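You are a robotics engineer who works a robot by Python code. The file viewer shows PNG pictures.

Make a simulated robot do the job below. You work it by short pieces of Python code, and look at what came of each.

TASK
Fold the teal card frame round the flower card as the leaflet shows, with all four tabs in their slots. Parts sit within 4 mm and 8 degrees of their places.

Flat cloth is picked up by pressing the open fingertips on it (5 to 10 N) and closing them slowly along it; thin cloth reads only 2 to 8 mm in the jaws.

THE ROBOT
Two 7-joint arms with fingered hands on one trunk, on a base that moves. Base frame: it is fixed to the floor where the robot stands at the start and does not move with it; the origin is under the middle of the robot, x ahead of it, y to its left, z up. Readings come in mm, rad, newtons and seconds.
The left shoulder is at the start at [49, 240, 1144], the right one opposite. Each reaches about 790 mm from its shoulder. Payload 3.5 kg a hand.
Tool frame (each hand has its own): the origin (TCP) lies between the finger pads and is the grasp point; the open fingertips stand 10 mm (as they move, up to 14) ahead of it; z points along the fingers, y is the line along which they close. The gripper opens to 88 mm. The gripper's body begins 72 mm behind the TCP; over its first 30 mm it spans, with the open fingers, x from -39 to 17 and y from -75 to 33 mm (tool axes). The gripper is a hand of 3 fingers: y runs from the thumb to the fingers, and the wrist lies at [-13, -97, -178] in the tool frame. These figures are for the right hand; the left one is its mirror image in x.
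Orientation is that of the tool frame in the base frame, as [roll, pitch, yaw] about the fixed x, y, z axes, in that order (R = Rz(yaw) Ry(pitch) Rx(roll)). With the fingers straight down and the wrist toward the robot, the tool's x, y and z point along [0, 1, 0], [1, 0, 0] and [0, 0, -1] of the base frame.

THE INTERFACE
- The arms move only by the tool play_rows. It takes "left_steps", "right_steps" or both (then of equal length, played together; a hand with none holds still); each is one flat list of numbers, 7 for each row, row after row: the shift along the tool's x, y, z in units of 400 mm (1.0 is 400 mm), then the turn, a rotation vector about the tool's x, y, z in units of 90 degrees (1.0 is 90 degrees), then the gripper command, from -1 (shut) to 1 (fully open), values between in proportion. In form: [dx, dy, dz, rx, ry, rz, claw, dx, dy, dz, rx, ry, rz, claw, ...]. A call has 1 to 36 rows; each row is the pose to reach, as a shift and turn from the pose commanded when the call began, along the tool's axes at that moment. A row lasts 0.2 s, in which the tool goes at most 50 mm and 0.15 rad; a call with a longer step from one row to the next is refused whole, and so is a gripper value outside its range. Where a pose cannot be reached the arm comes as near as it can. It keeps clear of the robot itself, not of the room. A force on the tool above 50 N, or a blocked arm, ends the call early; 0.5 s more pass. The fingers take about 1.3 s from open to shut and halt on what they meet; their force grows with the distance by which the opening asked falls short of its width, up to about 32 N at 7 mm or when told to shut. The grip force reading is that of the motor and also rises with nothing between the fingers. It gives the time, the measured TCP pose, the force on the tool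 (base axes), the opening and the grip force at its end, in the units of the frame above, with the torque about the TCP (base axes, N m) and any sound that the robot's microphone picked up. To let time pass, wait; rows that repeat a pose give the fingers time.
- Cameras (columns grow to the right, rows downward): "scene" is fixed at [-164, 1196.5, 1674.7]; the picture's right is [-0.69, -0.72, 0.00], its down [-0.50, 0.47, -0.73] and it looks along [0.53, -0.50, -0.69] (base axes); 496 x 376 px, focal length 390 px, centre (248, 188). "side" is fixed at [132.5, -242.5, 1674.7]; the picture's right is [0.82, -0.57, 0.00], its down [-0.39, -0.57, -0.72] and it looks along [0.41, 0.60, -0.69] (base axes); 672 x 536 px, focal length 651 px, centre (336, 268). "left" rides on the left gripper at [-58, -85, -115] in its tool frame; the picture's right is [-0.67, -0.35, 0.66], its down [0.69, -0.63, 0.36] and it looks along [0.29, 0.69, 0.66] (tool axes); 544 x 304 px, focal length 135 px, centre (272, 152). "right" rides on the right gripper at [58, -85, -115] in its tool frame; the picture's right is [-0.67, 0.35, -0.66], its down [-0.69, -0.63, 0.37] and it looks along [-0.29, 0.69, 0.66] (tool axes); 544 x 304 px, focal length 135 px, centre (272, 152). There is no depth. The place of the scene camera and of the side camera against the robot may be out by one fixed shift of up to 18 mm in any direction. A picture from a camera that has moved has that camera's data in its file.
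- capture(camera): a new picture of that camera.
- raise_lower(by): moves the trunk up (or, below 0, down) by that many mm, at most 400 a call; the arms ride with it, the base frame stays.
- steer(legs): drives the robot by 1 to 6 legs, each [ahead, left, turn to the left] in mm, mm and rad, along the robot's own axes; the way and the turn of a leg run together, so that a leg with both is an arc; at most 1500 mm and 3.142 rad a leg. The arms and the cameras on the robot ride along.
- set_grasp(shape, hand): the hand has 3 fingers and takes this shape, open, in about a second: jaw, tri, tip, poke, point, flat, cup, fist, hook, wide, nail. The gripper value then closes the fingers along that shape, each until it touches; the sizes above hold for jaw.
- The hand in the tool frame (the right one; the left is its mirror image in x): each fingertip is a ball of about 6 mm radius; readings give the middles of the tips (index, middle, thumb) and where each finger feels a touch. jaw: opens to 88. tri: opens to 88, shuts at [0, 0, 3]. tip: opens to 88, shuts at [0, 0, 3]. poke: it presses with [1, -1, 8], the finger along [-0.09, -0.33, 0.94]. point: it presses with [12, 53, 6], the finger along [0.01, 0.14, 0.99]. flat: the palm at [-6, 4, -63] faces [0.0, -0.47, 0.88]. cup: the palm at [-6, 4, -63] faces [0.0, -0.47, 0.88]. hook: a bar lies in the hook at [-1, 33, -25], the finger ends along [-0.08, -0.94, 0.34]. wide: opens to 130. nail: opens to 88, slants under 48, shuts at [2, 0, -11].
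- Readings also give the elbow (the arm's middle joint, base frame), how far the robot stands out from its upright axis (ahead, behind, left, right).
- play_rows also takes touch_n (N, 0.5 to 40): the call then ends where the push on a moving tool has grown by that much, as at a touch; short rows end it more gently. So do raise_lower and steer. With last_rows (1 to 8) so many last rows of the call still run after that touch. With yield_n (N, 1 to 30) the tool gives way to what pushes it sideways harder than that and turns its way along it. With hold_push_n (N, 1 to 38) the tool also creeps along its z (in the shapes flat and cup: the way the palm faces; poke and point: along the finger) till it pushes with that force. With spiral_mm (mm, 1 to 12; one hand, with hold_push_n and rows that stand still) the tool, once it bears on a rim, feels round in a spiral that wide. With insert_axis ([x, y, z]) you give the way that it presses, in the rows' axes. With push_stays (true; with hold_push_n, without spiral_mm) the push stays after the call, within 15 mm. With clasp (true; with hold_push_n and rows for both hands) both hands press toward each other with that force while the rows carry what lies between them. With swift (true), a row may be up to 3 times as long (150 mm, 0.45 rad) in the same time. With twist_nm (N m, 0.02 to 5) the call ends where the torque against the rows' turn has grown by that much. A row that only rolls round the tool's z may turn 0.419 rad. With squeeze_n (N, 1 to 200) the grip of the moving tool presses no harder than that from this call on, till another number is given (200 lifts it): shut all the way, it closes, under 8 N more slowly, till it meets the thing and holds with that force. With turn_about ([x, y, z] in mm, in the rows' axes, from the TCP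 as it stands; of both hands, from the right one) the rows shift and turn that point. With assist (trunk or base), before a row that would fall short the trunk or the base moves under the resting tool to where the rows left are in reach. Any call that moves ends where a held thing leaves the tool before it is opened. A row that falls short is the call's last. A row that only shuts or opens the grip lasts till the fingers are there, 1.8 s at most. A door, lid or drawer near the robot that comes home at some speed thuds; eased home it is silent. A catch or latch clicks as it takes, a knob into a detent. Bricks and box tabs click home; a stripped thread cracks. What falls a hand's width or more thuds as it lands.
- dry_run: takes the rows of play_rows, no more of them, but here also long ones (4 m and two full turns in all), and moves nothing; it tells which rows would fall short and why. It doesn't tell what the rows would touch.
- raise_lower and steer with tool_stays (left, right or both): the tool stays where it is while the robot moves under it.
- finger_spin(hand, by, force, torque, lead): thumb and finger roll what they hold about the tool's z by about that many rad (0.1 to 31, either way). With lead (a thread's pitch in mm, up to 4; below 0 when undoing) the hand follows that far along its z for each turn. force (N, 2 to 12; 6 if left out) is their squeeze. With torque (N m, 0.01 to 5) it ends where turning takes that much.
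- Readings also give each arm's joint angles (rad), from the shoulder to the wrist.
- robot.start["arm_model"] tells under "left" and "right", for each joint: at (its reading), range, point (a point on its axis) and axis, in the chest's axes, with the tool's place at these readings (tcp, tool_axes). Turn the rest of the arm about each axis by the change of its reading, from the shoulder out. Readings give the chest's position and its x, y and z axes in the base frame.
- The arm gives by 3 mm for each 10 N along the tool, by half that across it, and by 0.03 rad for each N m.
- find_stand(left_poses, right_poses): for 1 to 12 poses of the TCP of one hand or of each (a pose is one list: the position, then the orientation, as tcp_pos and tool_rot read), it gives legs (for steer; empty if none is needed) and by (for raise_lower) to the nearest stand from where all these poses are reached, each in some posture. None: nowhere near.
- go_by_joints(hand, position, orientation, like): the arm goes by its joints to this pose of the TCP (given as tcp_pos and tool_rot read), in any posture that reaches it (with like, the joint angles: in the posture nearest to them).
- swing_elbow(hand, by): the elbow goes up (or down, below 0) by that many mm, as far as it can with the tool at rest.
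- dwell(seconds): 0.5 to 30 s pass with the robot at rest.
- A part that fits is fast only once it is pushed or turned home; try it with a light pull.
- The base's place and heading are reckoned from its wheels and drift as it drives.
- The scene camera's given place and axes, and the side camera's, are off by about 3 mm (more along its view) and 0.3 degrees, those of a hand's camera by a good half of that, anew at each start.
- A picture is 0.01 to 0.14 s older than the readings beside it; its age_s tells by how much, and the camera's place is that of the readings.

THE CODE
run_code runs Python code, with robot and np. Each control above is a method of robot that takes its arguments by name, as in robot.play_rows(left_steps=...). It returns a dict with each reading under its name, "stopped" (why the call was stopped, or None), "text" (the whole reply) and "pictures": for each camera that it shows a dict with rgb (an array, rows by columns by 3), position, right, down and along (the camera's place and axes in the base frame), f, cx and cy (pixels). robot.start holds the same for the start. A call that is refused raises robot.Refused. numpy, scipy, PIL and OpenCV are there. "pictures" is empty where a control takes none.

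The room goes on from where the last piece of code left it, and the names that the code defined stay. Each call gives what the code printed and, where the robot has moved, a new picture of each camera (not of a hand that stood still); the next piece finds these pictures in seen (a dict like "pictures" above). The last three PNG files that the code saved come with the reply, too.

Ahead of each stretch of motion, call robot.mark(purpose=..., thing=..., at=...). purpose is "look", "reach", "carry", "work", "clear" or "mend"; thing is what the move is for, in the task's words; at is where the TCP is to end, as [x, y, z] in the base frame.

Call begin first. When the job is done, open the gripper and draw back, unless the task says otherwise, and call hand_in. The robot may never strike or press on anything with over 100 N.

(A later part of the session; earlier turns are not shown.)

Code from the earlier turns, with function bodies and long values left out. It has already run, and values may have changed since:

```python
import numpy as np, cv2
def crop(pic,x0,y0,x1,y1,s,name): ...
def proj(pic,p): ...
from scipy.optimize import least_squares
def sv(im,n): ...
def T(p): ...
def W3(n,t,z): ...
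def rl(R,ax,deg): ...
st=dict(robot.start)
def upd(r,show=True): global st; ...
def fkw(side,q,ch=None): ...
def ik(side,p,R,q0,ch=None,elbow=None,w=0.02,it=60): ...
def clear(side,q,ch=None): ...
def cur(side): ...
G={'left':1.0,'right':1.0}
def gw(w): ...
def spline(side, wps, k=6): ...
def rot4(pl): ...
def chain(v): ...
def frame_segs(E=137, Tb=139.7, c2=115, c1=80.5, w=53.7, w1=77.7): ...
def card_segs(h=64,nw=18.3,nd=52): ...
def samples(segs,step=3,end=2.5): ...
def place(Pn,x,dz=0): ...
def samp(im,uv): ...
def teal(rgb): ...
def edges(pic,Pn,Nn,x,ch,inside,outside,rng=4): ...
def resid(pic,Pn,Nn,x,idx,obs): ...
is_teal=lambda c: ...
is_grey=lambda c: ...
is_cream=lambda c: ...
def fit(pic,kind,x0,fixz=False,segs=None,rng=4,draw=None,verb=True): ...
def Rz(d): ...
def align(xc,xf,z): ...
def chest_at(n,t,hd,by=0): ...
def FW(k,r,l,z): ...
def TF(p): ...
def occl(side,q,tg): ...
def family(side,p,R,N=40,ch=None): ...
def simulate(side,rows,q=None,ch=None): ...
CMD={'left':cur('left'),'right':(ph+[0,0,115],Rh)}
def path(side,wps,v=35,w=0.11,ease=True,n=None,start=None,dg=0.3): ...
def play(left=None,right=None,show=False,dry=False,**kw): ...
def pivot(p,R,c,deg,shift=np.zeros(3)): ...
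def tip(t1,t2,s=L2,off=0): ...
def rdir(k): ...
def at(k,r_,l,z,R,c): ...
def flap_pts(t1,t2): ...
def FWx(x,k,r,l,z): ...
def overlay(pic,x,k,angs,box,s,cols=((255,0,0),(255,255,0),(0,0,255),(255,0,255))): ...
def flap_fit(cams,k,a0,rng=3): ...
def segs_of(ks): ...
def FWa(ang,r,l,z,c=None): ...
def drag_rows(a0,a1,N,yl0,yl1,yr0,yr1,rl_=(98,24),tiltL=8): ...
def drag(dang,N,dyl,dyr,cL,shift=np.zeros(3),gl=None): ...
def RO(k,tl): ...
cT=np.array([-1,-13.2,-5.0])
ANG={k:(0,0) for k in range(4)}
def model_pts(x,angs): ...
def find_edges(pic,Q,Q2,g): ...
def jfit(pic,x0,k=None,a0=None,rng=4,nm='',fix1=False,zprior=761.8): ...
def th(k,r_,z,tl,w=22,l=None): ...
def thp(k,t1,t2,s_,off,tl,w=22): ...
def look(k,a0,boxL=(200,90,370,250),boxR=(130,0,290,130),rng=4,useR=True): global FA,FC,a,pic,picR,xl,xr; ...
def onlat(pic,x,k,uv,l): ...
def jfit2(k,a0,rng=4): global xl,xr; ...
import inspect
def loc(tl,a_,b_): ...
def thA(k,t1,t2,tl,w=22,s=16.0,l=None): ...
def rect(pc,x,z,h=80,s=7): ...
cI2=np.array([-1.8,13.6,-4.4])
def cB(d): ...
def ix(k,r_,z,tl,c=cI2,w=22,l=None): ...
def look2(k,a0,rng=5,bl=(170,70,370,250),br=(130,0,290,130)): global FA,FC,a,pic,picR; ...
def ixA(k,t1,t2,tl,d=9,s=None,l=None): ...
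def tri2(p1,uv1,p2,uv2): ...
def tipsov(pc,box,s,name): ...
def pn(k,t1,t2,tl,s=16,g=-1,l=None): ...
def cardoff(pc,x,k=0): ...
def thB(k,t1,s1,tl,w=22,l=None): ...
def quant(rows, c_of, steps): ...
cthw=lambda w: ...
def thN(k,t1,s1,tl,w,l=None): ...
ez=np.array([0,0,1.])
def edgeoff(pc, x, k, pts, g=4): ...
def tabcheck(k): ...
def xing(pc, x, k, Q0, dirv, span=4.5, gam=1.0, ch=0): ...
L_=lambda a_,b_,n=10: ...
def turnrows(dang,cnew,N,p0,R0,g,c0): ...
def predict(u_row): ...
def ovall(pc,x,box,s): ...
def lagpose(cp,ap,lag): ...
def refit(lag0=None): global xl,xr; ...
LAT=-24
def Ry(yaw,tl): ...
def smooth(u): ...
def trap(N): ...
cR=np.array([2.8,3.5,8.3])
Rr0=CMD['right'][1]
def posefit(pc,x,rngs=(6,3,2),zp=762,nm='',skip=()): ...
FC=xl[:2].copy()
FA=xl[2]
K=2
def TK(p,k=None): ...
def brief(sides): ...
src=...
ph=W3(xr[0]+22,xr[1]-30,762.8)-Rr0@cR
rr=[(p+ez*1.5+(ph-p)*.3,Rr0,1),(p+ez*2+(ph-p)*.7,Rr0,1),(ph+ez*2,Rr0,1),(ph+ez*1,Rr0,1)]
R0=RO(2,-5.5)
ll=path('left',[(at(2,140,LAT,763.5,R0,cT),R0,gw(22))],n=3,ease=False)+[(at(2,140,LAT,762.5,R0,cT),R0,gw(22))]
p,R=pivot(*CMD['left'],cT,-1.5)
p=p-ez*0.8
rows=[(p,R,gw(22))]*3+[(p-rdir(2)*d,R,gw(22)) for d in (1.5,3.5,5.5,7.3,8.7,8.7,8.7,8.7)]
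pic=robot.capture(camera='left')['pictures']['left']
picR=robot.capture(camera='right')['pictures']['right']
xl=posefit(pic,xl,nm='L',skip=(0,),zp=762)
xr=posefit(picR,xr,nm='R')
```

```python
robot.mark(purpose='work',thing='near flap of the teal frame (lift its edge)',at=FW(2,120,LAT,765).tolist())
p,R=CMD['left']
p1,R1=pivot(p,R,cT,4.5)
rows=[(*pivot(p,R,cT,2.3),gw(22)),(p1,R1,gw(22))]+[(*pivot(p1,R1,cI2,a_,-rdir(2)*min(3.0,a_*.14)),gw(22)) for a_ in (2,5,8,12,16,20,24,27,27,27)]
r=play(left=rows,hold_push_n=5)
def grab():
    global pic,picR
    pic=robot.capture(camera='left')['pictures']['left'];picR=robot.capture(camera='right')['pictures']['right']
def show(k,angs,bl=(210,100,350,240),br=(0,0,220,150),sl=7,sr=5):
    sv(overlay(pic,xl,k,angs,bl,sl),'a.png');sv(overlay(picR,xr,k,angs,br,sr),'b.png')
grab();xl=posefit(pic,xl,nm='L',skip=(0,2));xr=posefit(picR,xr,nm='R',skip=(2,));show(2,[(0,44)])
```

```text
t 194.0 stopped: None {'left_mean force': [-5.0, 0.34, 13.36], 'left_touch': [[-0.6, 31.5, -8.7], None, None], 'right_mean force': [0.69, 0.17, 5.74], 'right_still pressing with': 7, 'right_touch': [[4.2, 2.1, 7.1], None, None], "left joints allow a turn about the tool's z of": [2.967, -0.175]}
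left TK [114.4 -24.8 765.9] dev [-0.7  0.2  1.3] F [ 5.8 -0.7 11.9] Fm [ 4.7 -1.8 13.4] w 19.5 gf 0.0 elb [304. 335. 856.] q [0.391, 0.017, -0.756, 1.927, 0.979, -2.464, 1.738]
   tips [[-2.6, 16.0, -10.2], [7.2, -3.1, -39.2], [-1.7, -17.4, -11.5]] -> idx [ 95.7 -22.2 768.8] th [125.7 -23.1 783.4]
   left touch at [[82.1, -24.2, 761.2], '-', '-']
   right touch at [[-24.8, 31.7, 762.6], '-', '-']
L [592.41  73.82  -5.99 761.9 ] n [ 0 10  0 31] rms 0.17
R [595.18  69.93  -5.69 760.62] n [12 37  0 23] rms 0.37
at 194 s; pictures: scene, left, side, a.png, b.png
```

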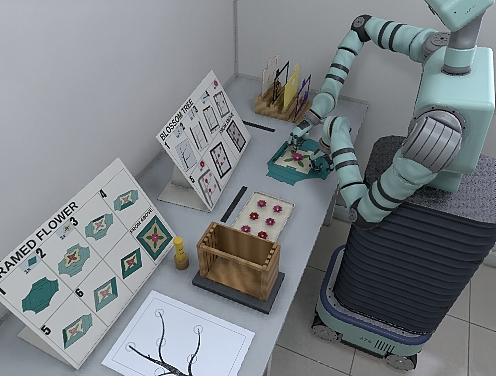

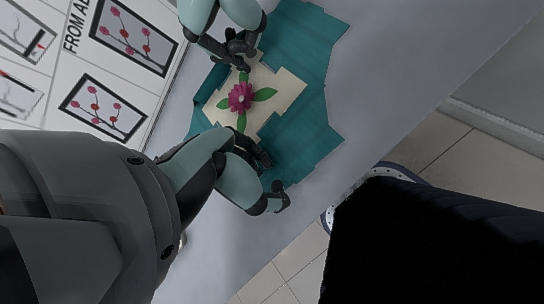

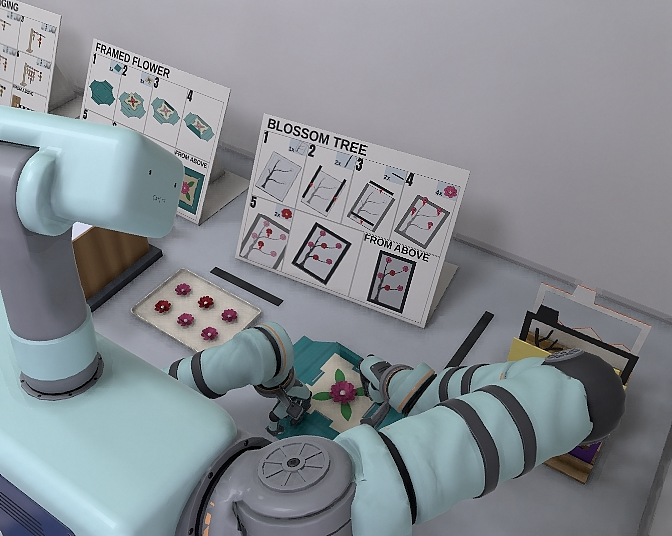

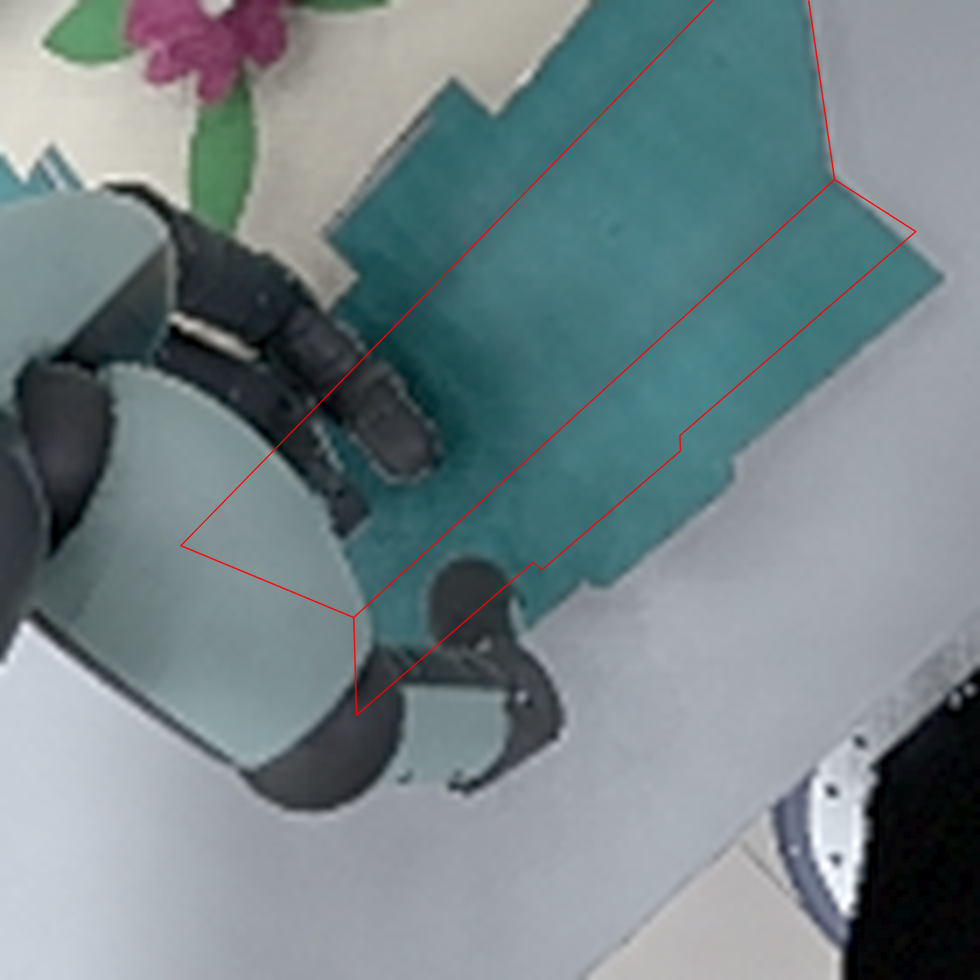

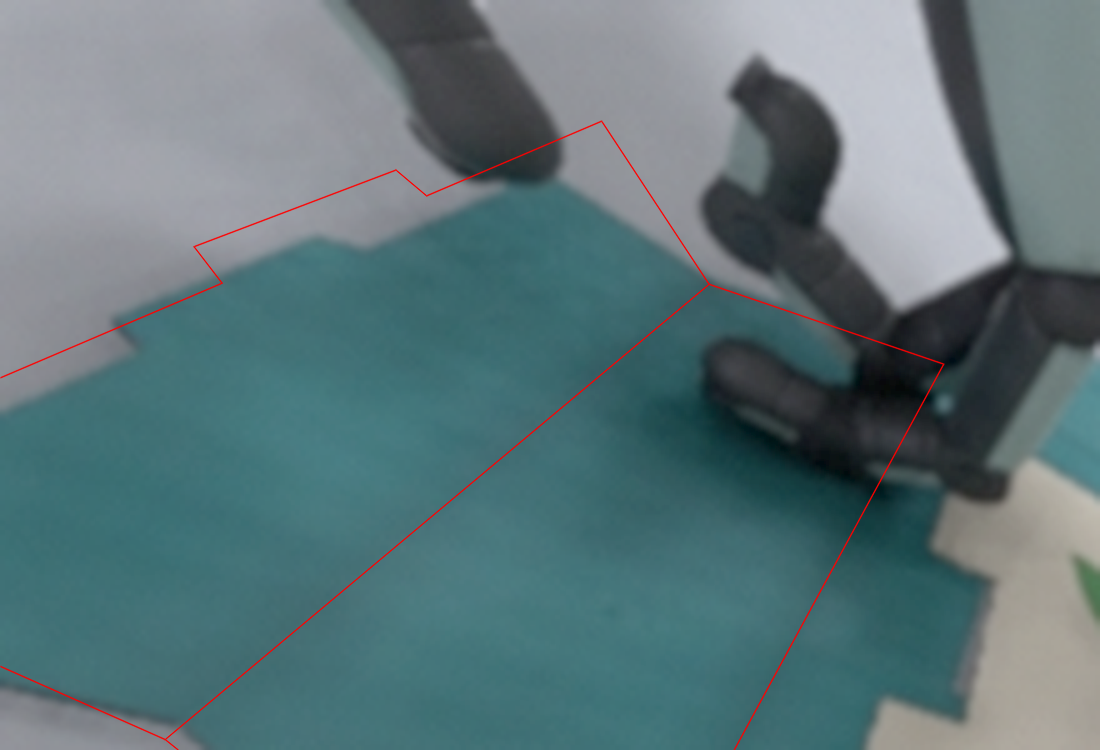

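```python
cardoff(picR,xr)
robot.mark(purpose='mend',thing='near flap of the teal frame (nail under its edge again)',at=at(2,131,LAT,760,RO(2,-6),cT).tolist())
FC=np.array([592.4,73.8]);FA=-5.8
R0=RO(2,-6);p,R=CMD['left']
wps=[(p+ez*5,rl(R,'x',-5),gw(22)),(at(2,137,LAT,768,RO(2,2),cT),RO(2,2),gw(22)),(at(2,138.5,LAT,762.3,R0,cT),R0,gw(22))]
rows=path('left',wps,v=8,w=0.11);r=play(left=rows)
p,R=CMD['left'];p=p-ez*.5
rows=[(p,R,gw(22))]*2+[(p-rdir(2)*d,R,gw(22)) for d in (1.5,3.5,5.5,6.5,6.5,6.5)]
r=play(left=rows,hold_push_n=3)
grab();xl=posefit(pic,xl,nm='L',skip=(0,));xr=posefit(picR,xr,nm='R')
im=overlay(picR,xr,2,[],(25,10,105,70),14);sv(im,'b.png');crop(pic,255,165,305,215,18,'a.png')
```

```text
card [591.65  68.88  -3.02 762.02] n 77 rms 0.35
card offset (flap0 r,l,deg) [-3.41 -1.39  2.68]
t 195.9 stopped: None {'right_still pressing with': 7, 'right_touch': [[4.4, 1.5, 7.5], None, None], "left joints allow a turn about the tool's z of": [2.618, -0.698]}
left TK [125.6 -24.9 757.5] dev [ 0.7  0.1 -1.2] F [-0.3 -0.3  1.1] Fm  w 22.6 gf 0.0 elb [312. 415. 864.] q [0.438, 0.304, -1.215, 2.1, 0.34, -2.028, 1.878]
   tips [[-1.5, 17.0, -10.7], [7.2, -3.1, -39.2], [-1.7, -17.4, -11.5]] -> idx [109.7 -23.3 769.8] th [144.  -23.3 767.2]
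   right touch at [[-22.4, 32.0, 762.3], '-', '-']
t 197.9 stopped: None {'left_mean force': [-1.16, -0.47, 3.57], 'left_touch': [None, None, [0.4, -18.0, -5.3]], 'right_mean force': [-0.45, -1.75, 7.6], 'right_still pressing with': 7, 'right_touch': [[2.4, 5.5, 8.2], None, None], "left joints allow a turn about the tool's z of": [2.618, -0.698]}
left TK [119.4 -24.6 756.2] dev [1.3 0.4 0.8] F [0.8 0.2 2. ] Fm [1.2 0.1 3.6] w 22.6 gf 0.0 elb [316. 413. 865.] q [0.449, 0.298, -1.206, 2.084, 0.342, -2.019, 1.868]
   tips [[-1.5, 17.0, -10.7], [7.2, -3.1, -39.2], [-2.1, -17.4, -10.9]] -> idx [103.6 -23.  768.6] th [137.8 -22.5 765.2]
   left touch at ['-', '-', [137.8, -25.0, 759.6]]
   right touch at [[-26.6, 29.2, 762.1], '-', '-']
L [596.88  74.91  -6.26 761.91] n [ 0  0 27 50] rms 0.2
R [597.93  73.42  -6.16 760.75] n [12 50 28 29] rms 0.36
at 198 s; pictures: scene, left, side, b.png, a.png
```

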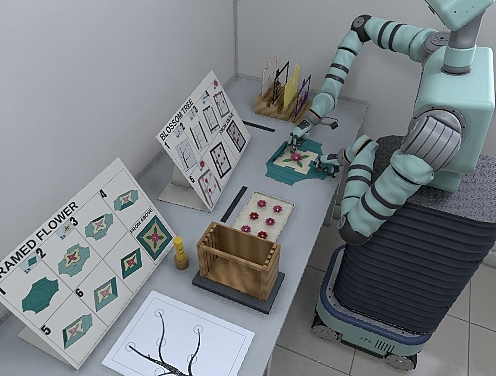

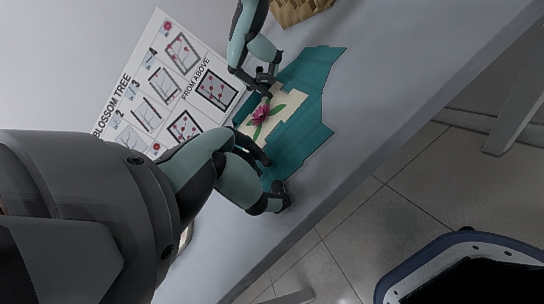

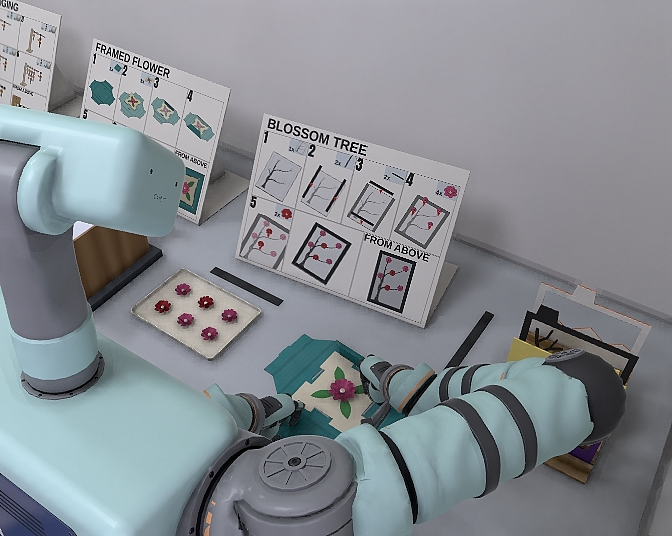

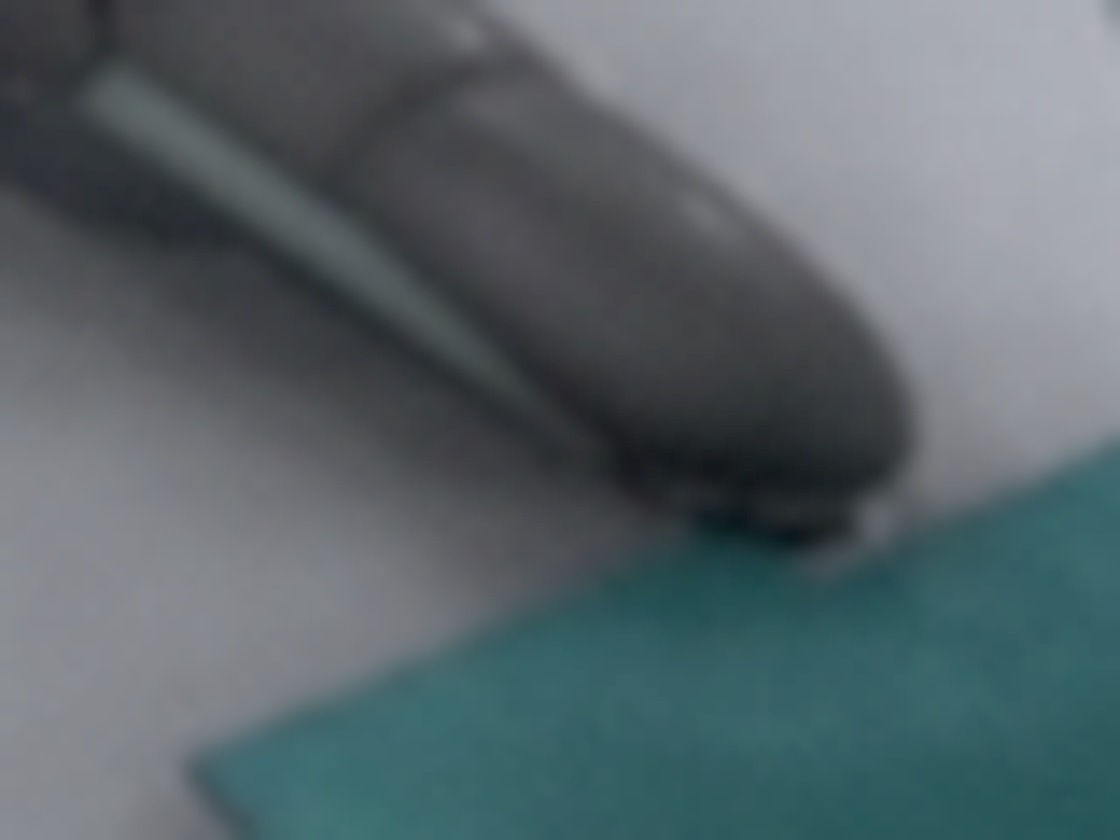

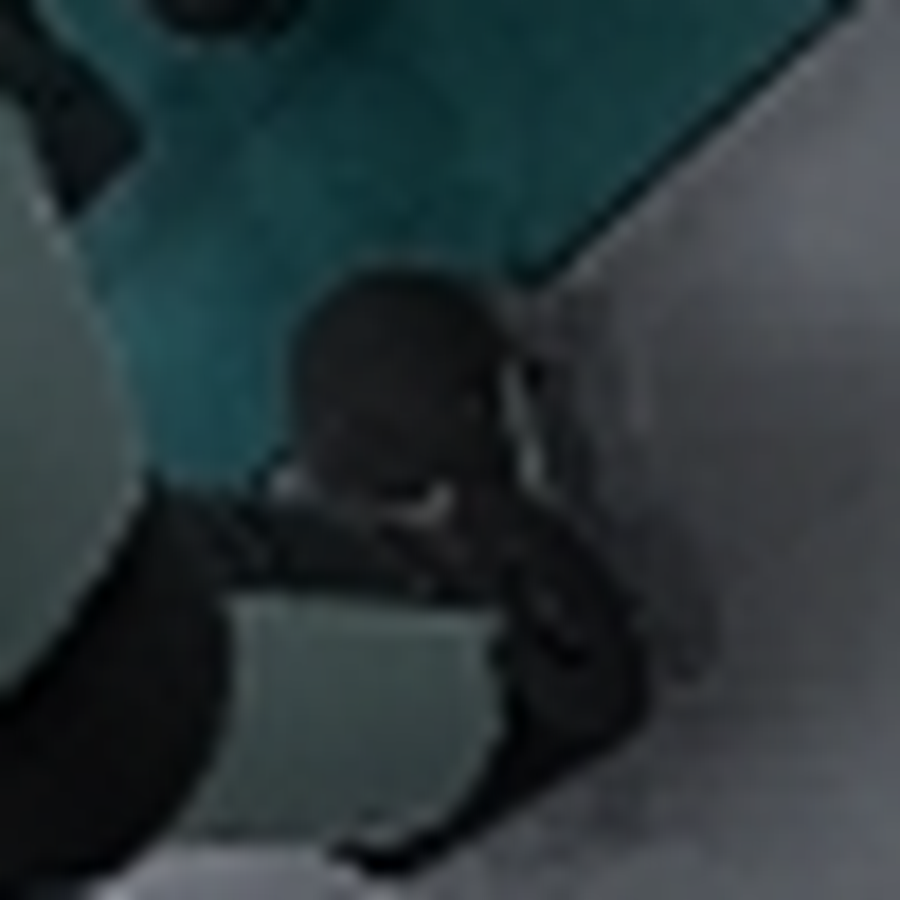

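```python
cardoff(picR,xr)
FC=np.array([597.1,74.2]);FA=-6.2
cF=lambda w:np.array([-1.5,-(w+12.3)/2+6.2,-5.3]);cIw=lambda w:np.array([-1.8,(w+12.3)/2-3.4,-4.6]);cKw=lambda w:cIw(w)+[0,17.9,-4.3]
R0=RO(2,-5);p,R=CMD['left']
robot.mark(purpose='mend',thing='near flap of the teal frame (nail at its tab)',at=at(2,136,0,760,R0,cF(32)).tolist())
rows=[(p+ez*3+rdir(2)*2,R,gw(22)),(at(2,141,-18,765,R0,cF(27)),R0,gw(27)),(at(2,142,-7,765,R0,cF(32)),R0,gw(32)),(at(2,142,0,763,R0,cF(32)),R0,gw(32)),(at(2,141.5,0,761,R0,cF(32)),R0,gw(32))]
r=play(left=rows,squeeze_n=8)
p,R=CMD['left'];p=p-ez*.8
rows=[(p,R,gw(32))]*2+[(p-rdir(2)*d,R,gw(32)) for d in (1.5,3.5,5.2,6.2,6.2,6.2)]
r=play(left=rows,hold_push_n=3)
grab();xl=posefit(pic,xl,nm='L',skip=(0,));xr=posefit(picR,xr,nm='R')
im=overlay(picR,xr,2,[],(0,0,190,110),6);sv(im,'b.png')
```

```text
card [594.65  71.67  -3.17 762.15] n 85 rms 0.46
card offset (flap0 r,l,deg) [-3.07 -2.09  3.  ]
t 199.3 stopped: None {'right_still pressing with': 7, 'right_touch': [[1.3, 4.4, 8.1], None, None], "left joints allow a turn about the tool's z of": [1.745, -0.524]}
left TK [125.4  -1.5 756.7] dev [ 0.3  0.  -0.4] F [ 0.1 -0.2  0.6] Fm  w 32.4 gf 0.1 elb [313. 390. 863.] q [0.447, 0.229, -1.206, 2.039, 0.34, -2.033, 1.857]
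   tips [[-0.9, 21.7, -10.6], [7.2, -3.1, -39.2], [-1.3, -23.6, -12.7]] -> idx [104.7  -0.6 769.2] th [150.   -0.2 767.3]
   right touch at [[-22.9, 30.9, 761.9], '-', '-']
t 201.1 stopped: None {'left_mean force': [-1.89, -1.01, 4.34], 'left_touch': [None, None, [-0.2, -24.3, -4.9]], 'right_mean force': [0.85, -0.41, 6.38], 'right_still pressing with': 7, 'right_touch': [[1.8, 4.1, 7.8], None, None], "left joints allow a turn about the tool's z of": [1.745, -0.524]}
left TK [118.3  -1.7 757.6] dev [-0.6 -0.2  1. ] F [2.7 0.7 4. ] Fm [2.1 0.4 4.3] w 32.9 gf 0.2 elb [316. 388. 863.] q [0.456, 0.225, -1.192, 2.025, 0.347, -2.019, 1.845]
   tips [[-0.9, 21.7, -10.6], [7.2, -3.1, -39.2], [-1.8, -22.9, -10.6]] -> idx [ 97.6  -0.8 770. ] th [142.1   0.  766.2]
   left touch at ['-', '-', [143.0, -1.6, 760.4]]
   right touch at [[-22.3, 31.0, 762.1], '-', '-']
L [596.41  75.81  -6.29 762.69] n [ 0  1 23 50] rms 0.21
R [597.89  73.42  -6.16 760.7 ] n [12 49 23 29] rms 0.34
at 201 s; pictures: scene, left, side, b.png
```

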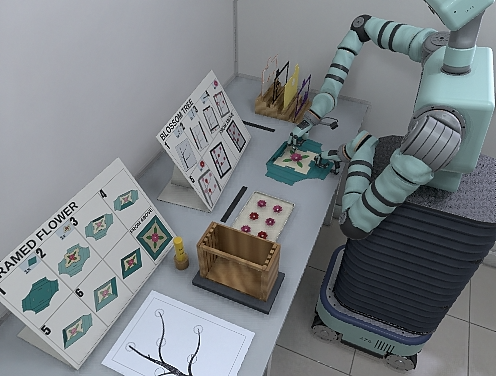

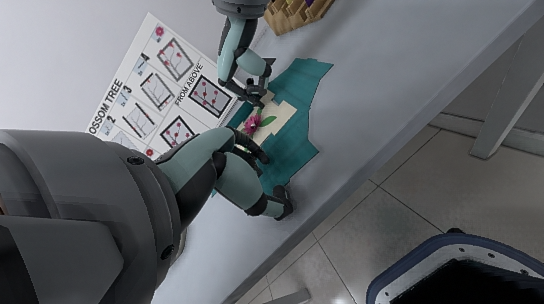

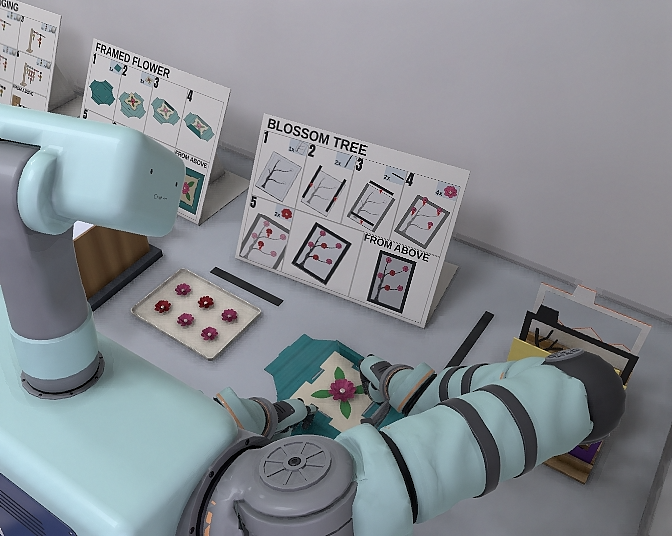

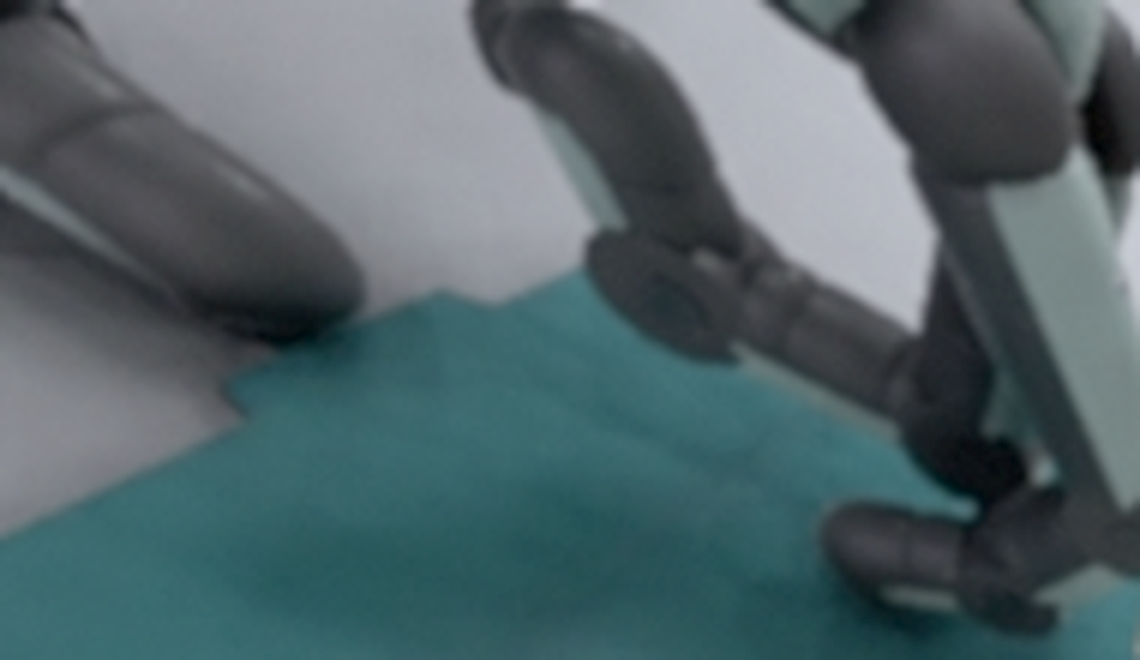

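```python
robot.mark(purpose='work',thing='near flap of the teal frame (lift its edge)',at=FW(2,116,0,763).tolist())
er=rdir(2);p,R=CMD['left'];p=p-er*1.2;cb=np.array([-1.8,-23,-5.])
p1,R1=pivot(p,R,cb,3);p2=p1-er*1.2
rows=[(p,R,gw(32)),(*pivot(p,R,cb,1.5),gw(32)),(p1,R1,gw(32)),(p1,R1,gw(32)),(p2,R1,gw(28.5)),(p2,R1,gw(28.5))]+[(*pivot(p2,R1,cIw(28.5),a_),gw(28.5)) for a_ in (1.5,4,7,10,11.5,11.5,11.5)]
r=play(left=rows,hold_push_n=6)
grab();xr=posefit(picR,xr,nm='R',skip=(2,))
sv(overlay(picR,xr,2,[(0,0),(0,15)],(0,0,190,110),6),'b.png')
```

```text
t 203.2 stopped: stopped in row 8 (left hand): the held thing left the tool; the commanded pose is now the measured one {'left_touch': [[-3.8, 15.9, -4.8], None, [2.0, -16.2, -4.7]], 'right_still pressing with': 7, 'right_touch': [[2.2, 3.9, 7.9], None, None], "left joints allow a turn about the tool's z of": [4.014, -0.524], 'stopped in row 8 (left hand)': 'the held thing left the tool; the commanded pose is now the measured one'}
left TK [119.1  -1.7 755.1] dev [0. 0. 0.] F [ 3.6 -0.5  4.1] Fm  w 27.9 gf 0.0 elb [316. 381. 862.] q [0.443, 0.197, -1.143, 2.011, 0.415, -2.054, 1.81]
   tips [[-0.7, 19.2, -11.0], [7.8, -3.4, -40.0], [-0.3, -21.2, -10.6]] -> idx [100.2  -0.9 766.6] th [140.5  -1.3 765.2]
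   left touch at [[103.3, 2.2, 760.3], '-', [135.4, -3.6, 759.4]]
   right touch at [[-23.6, 32.2, 762.2], '-', '-']
R [601.    72.67  -6.13 760.55] n [13 50  0 29] rms 0.46
at 203 s; pictures: scene, left, side, b.png
```

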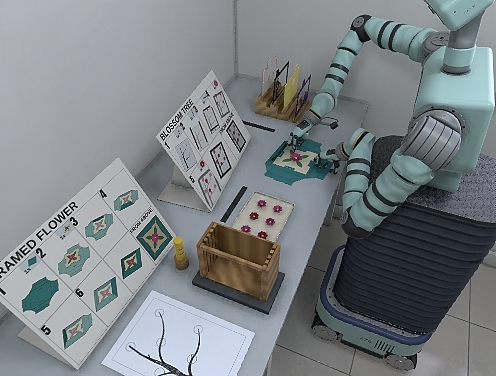

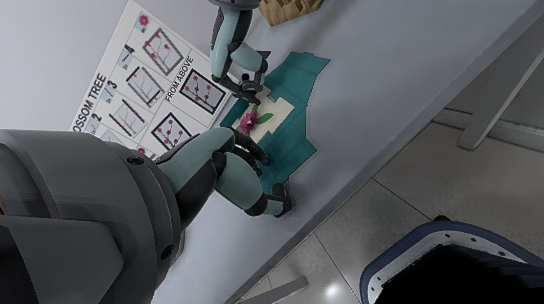

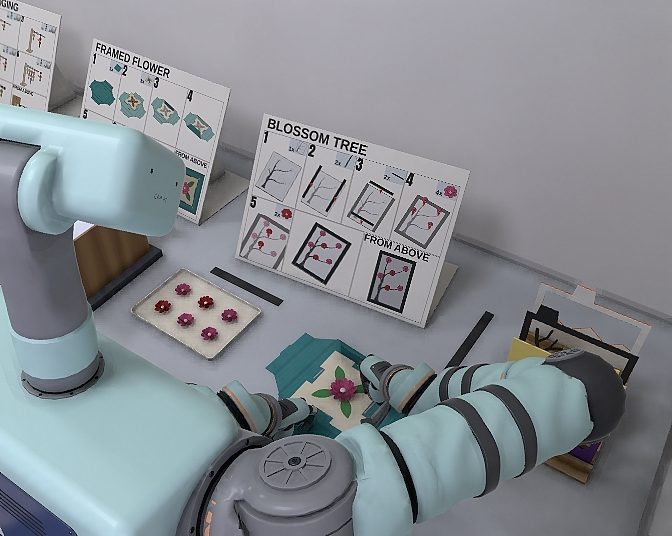

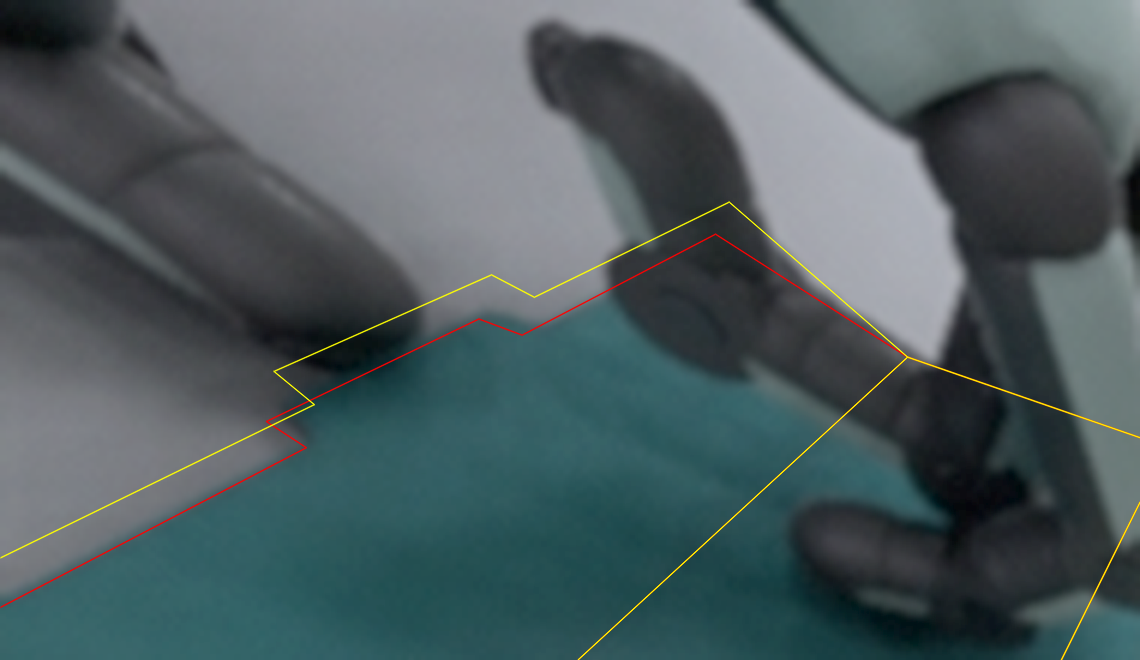

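```python
print(st['right_fingertips'],st['right_contact_force'],st['robot x, y, heading'])
cardoff(picR,xr);xl=posefit(pic,xl+[3,0,0,0],nm='L',skip=(0,))
# table edge from the left picture
im=pic['rgb'].astype(float).mean(2);E=[]
for t_ in range(-140,41,20):
    ns=np.linspace(405,440,71);v=samp(im,proj(pic,np.array([W3(n_,t_,759.4+(xl[3]-761)) for n_ in ns])));g_=np.gradient(v);E.append((t_,ns[np.argmax(g_)],g_.max().round(1)))
print(E)
FC=np.array([600.4,73.6]);FA=-6.15
for tl in (-15,-20):
  for nm,w_ in (('wait',th(2,150,773,tl,45,0)),('under',th(2,136,751,tl,45,0))):
    q,e=ik('left',w_[0],w_[1],np.array(st['left_joint angles']));print(tl,nm,q.round(2),round(e,1),T(fkw('left',q)[2][3]).round(),T(fkw('left',q)[2][5]).round());play(left=[w_],dry=True)
cRb=np.array([1.3,2,3.])
pb=W3(FC[0]+86,72.5,770)-Rr0@cRb
q,e=ik('right',pb,Rr0,np.array(st['right_joint angles']));print(q.round(2),e,clear('right',q),T(fkw('right',q)[2][3]).round())
crop(pic,250,100,544,304,4,'a.png')
```

```text
[[1.3, 3.3, 2.9], [-8.4, -2.4, -39.4], [4.7, -1.8, -33.8]] [1.5, 0.2, 6.0] [96.9, 171.4, 0.407]
card [595.92  71.99  -3.03 761.95] n 79 rms 0.29
card offset (flap0 r,l,deg) [-4.98 -1.23  3.1 ]
L [598.6   75.87  -6.39 762.42] n [ 0  0 23 50] rms 0.2
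[(-140, np.float64(405.0), np.float64(nan)), (-120, np.float64(405.0), np.float64(nan)), (-100, np.float64(405.0), np.float64(nan)), (-80, np.float64(405.0), np.float64(nan)), (-60, np.float64(416.0), np.float64(9.8)), (-40, np.float64(415.5), np.float64(12.6)), (-20, np.float64(415.0), np.float64(9.4)), (0, np.float64(414.5), np.float64(14.2)), (20, np.float64(414.5), np.float64(13.5)), (40, np.float64(421.5), np.float64(10.3))]
-15 wait [ 0.47  0.26 -1.29  2.04  0.15 -1.98  1.91] 0.0 [320. 397. 865.] [345. 115. 916.]
every row is in reach
-15 under [ 0.5   0.27 -1.3   1.95  0.12 -1.88  1.93] 0.0 [329. 399. 869.] [358. 114. 894.]
every row is in reach
-20 wait [ 0.48  0.27 -1.35  2.03  0.04 -1.96  1.96] 0.0 [320. 401. 866.] [333. 117. 906.]
every row is in reach
-20 under [ 0.51  0.28 -1.35  1.94  0.02 -1.87  1.98] 0.0 [329. 402. 869.] [346. 115. 884.]
every row is in reach
[ 1.52  0.74 -1.98  1.54 -0.36 -0.14  2.07] 0.0008046330419554309 [208, 65, 71, 165] [ 514. -224. 1124.]
at 203 s; pictures: scene, side, a.png
```

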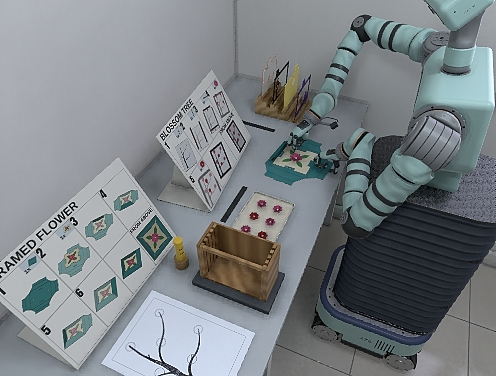

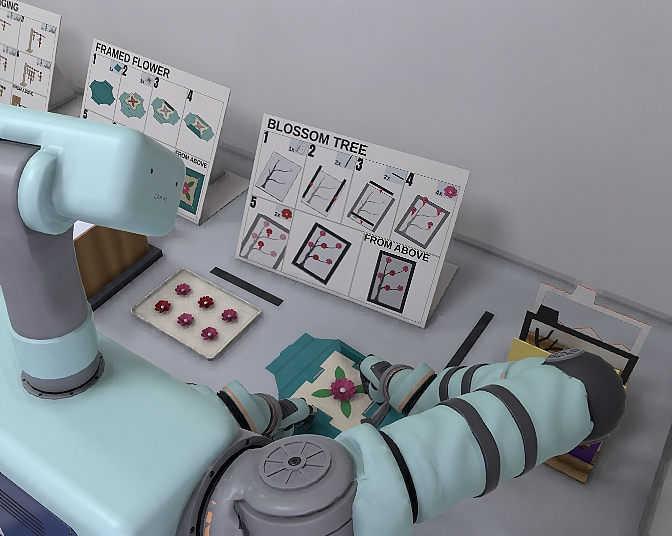

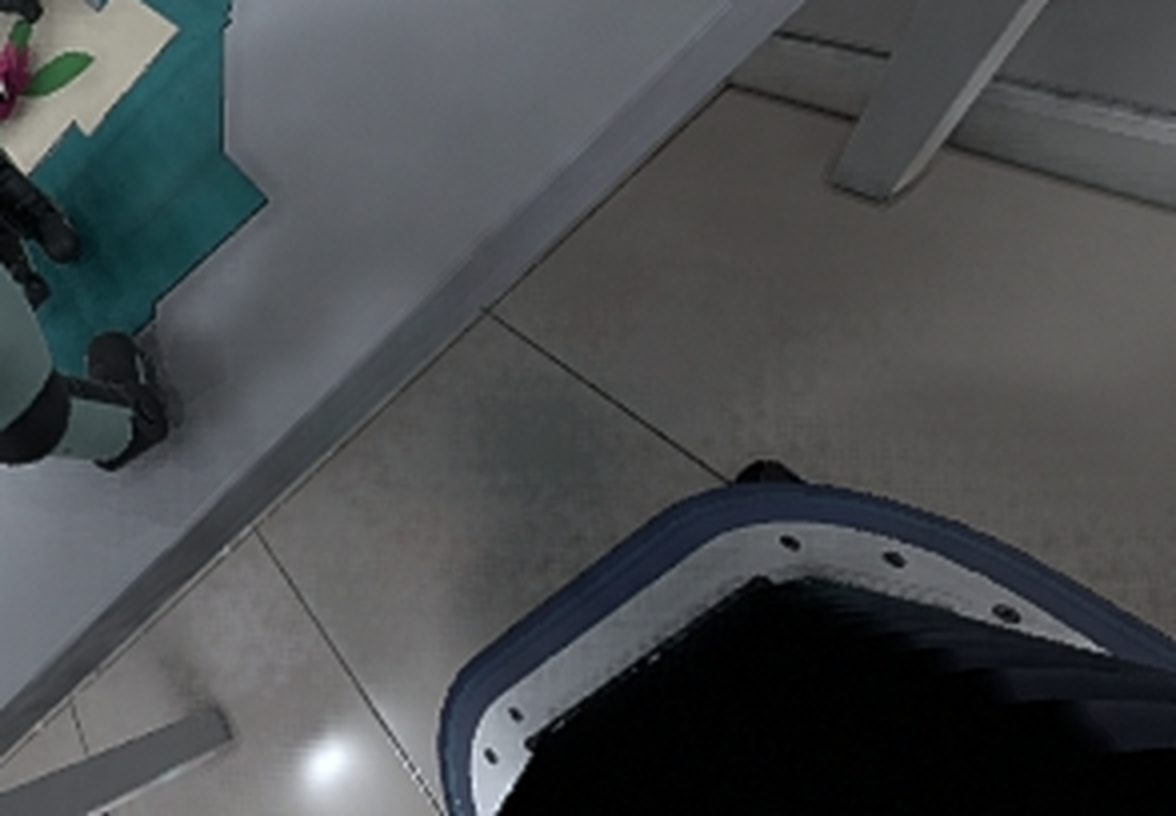

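```python
p,R=cur('right');CMD['right']=(p-ez*2,Rr0)
rr=path('right',spline('right',[(p+ez*34,Rr0,1),(pb+ez*34,Rr0,1),(pb,Rr0,1)]),v=14)
G['left']=gw(28);p0,R0=CMD['left']
wl=th(2,152,775,-15,45,0)
ll=[(p0+er*1.5+ez*2,R0,gw(28)),(p0+er*3+ez*6,R0,gw(32))]
G['left']=gw(32);ll+=path('left',[wl],n=4,ease=False,start=ll[-1][:2]);G['left']=gw(28)
rr=[(CMD['right'][0],Rr0,1)]+rr
print(len(rr),[T(p+R@cRb).round().tolist() for p,R,g in rr])
robot.mark(purpose='mend',thing='teal frame (push it to the table edge so the flap overhangs)',at=pb.tolist())
r=play(left=ll,right=rr)
grab();xr=posefit(picR,xr,nm='R');xl=posefit(pic,xl,nm='L',skip=(0,))
print(T(cur('right')[0]+cur('right')[1]@np.array(st['right_fingertips'][0])))
```

```text
13 [[616.0, 37.0, 765.0], [616.0, 37.0, 769.0], [616.0, 37.0, 778.0], [619.0, 38.0, 790.0], [627.0, 42.0, 798.0], [639.0, 48.0, 801.0], [650.0, 54.0, 802.0], [662.0, 60.0, 803.0], [673.0, 66.0, 801.0], [683.0, 71.0, 796.0], [686.0, 73.0, 784.0], [686.0, 73.0, 775.0], [686.0, 73.0, 770.0]]
t 206.1 stopped: None {"left joints allow a turn about the tool's z of": [2.443, -0.698], "right joints allow a turn about the tool's z of": [1.745, -5.061]}
left TK [121.   -2.  771.4] dev [-0.3 -0.5  0.3] F [-0.3  0.1  0.6] Fm  w 44.4 gf 0.1 elb [321. 395. 863.] q [0.471, 0.258, -1.297, 2.056, 0.152, -1.998, 1.916]
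   tips [[-0.2, 28.4, -9.7], [7.8, -3.4, -40.0], [-0.3, -29.0, -11.3]] -> idx [ 96.   -1.8 788.1] th [151.9  -1.8 774.8]
right TK [-84.5  -5.5 771.9] dev [ 1.2 -0.3 -0.6] F [ 0.1  0.4 -0.2] Fm  w 0.0 gf 0.1 elb [ 513. -223. 1129.] q [1.517, 0.75, -1.979, 1.567, -0.279, -0.164, 1.99]
   tips [[2.6, 1.0, 3.7], [-8.4, -2.4, -39.4], [4.7, -1.8, -33.8]] -> idx [-82.9  -8.2 768.5] th [-76.2   0.1 804.6]
R [601.67  73.26  -6.07 760.94] n [50 52  6  2] rms 0.38
L [598.85  74.72  -6.62 762.21] n [ 0  0 26 50] rms 0.21
[683.74  72.9  768.48]
at 206 s; pictures: scene, right, left, side
```

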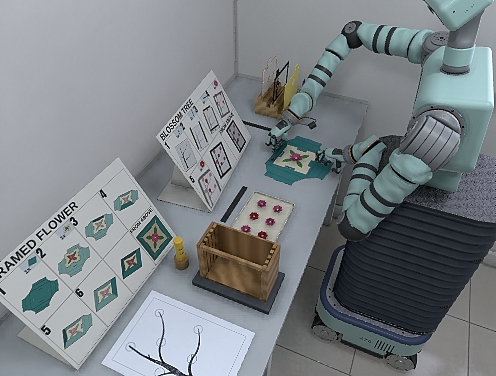

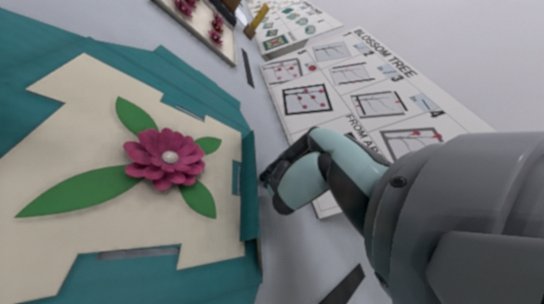

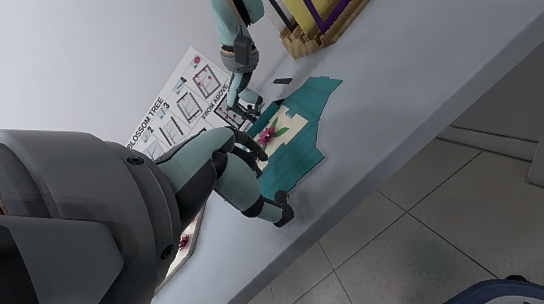

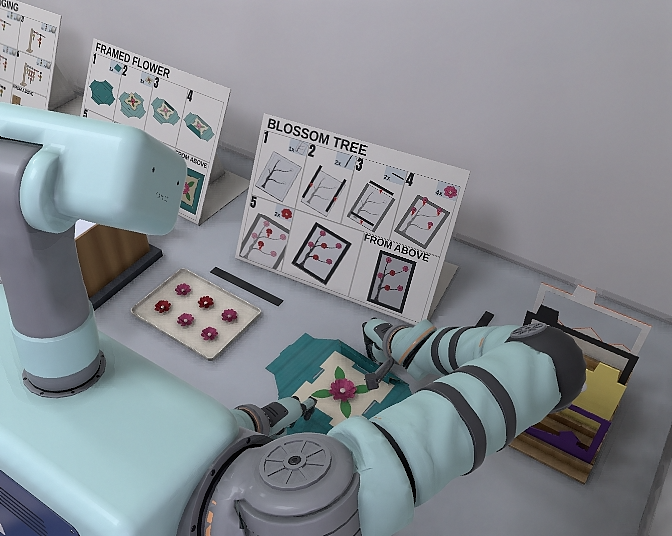

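```python
crop(picR,190,100,300,260,7,'c.png')
robot.mark(purpose='carry',thing='teal frame (to the table edge)',at=(cur('right')[0]-W3(63,0,0)).tolist())
oL,oR=cur('left'),cur('right');b0=np.array(st['robot x, y, heading'])
r=upd(robot.steer(legs=[[-63,0,0]]),False);print(r['stopped'],r['robot x, y, heading'],r.get('heard'))
b1=np.array(r['robot x, y, heading'])
def rebase(b0,b1):
    Q=Rz(np.degrees(b1[2]-b0[2]))
    for s in ('left','right'):
        p,R=CMD[s];CMD[s]=(np.r_[b1[:2],0]+Q@(p-np.r_[b0[:2],0]),Q@R)
rebase(b0,b1);Rr0=CMD['right'][1]
st.pop('left_mean force',None);st.pop('right_mean force',None)
dn=T(np.r_[b1[:2]-b0[:2],0]);print(dn)
grab();xr[:2]+=dn[:2]+[2,0];xl[:2]+=dn[:2]+[2,0]
xr=posefit(picR,xr,nm='R');xl=posefit(pic,xl,nm='L',skip=(0,));FC=xl[:2].copy();FA=xl[2];brief(['left','right'])
sv(ovall(pic,xl,(190,50,420,280),4),'a.png')
```

```text
None [43.1, 144.9, 0.41] None
[-59.88  -3.38   0.  ]
R [541.92  74.11  -5.94 761.76] n [55 52  7  3] rms 0.4
L [537.74  75.01  -5.93 764.77] n [ 0  0 16 50] rms 0.37
left TK [120.8  -0.5 771.7] dev [ 2.8 -2.   0.6] F [ 0.4 -0.4  0.1] Fm  w 44.4 gf 0.0 elb [258. 397. 864.] q [0.469, 0.258, -1.299, 2.056, 0.152, -2.0, 1.916]
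   tips [[-0.2, 28.4, -9.7], [7.8, -3.4, -40.0], [-0.3, -29.0, -11.3]] -> idx [ 95.9  -0.2 788.4] th [151.7  -0.4 775.1]
right TK [-85.9  -3.6 771.5] dev [ 3.  -1.6 -1. ] F [-0.3 -0.3 -0.1] Fm  w 0.0 gf 0.0 elb [ 453. -224. 1128.] q [1.517, 0.752, -1.979, 1.569, -0.279, -0.164, 1.99]
   tips [[2.6, 1.0, 3.7], [-8.4, -2.4, -39.4], [4.7, -1.8, -33.8]] -> idx [-84.4  -6.3 768.1] th [-77.6   2.  804.2]
at 209 s; pictures: scene, right, left, side, c.png, a.png
```

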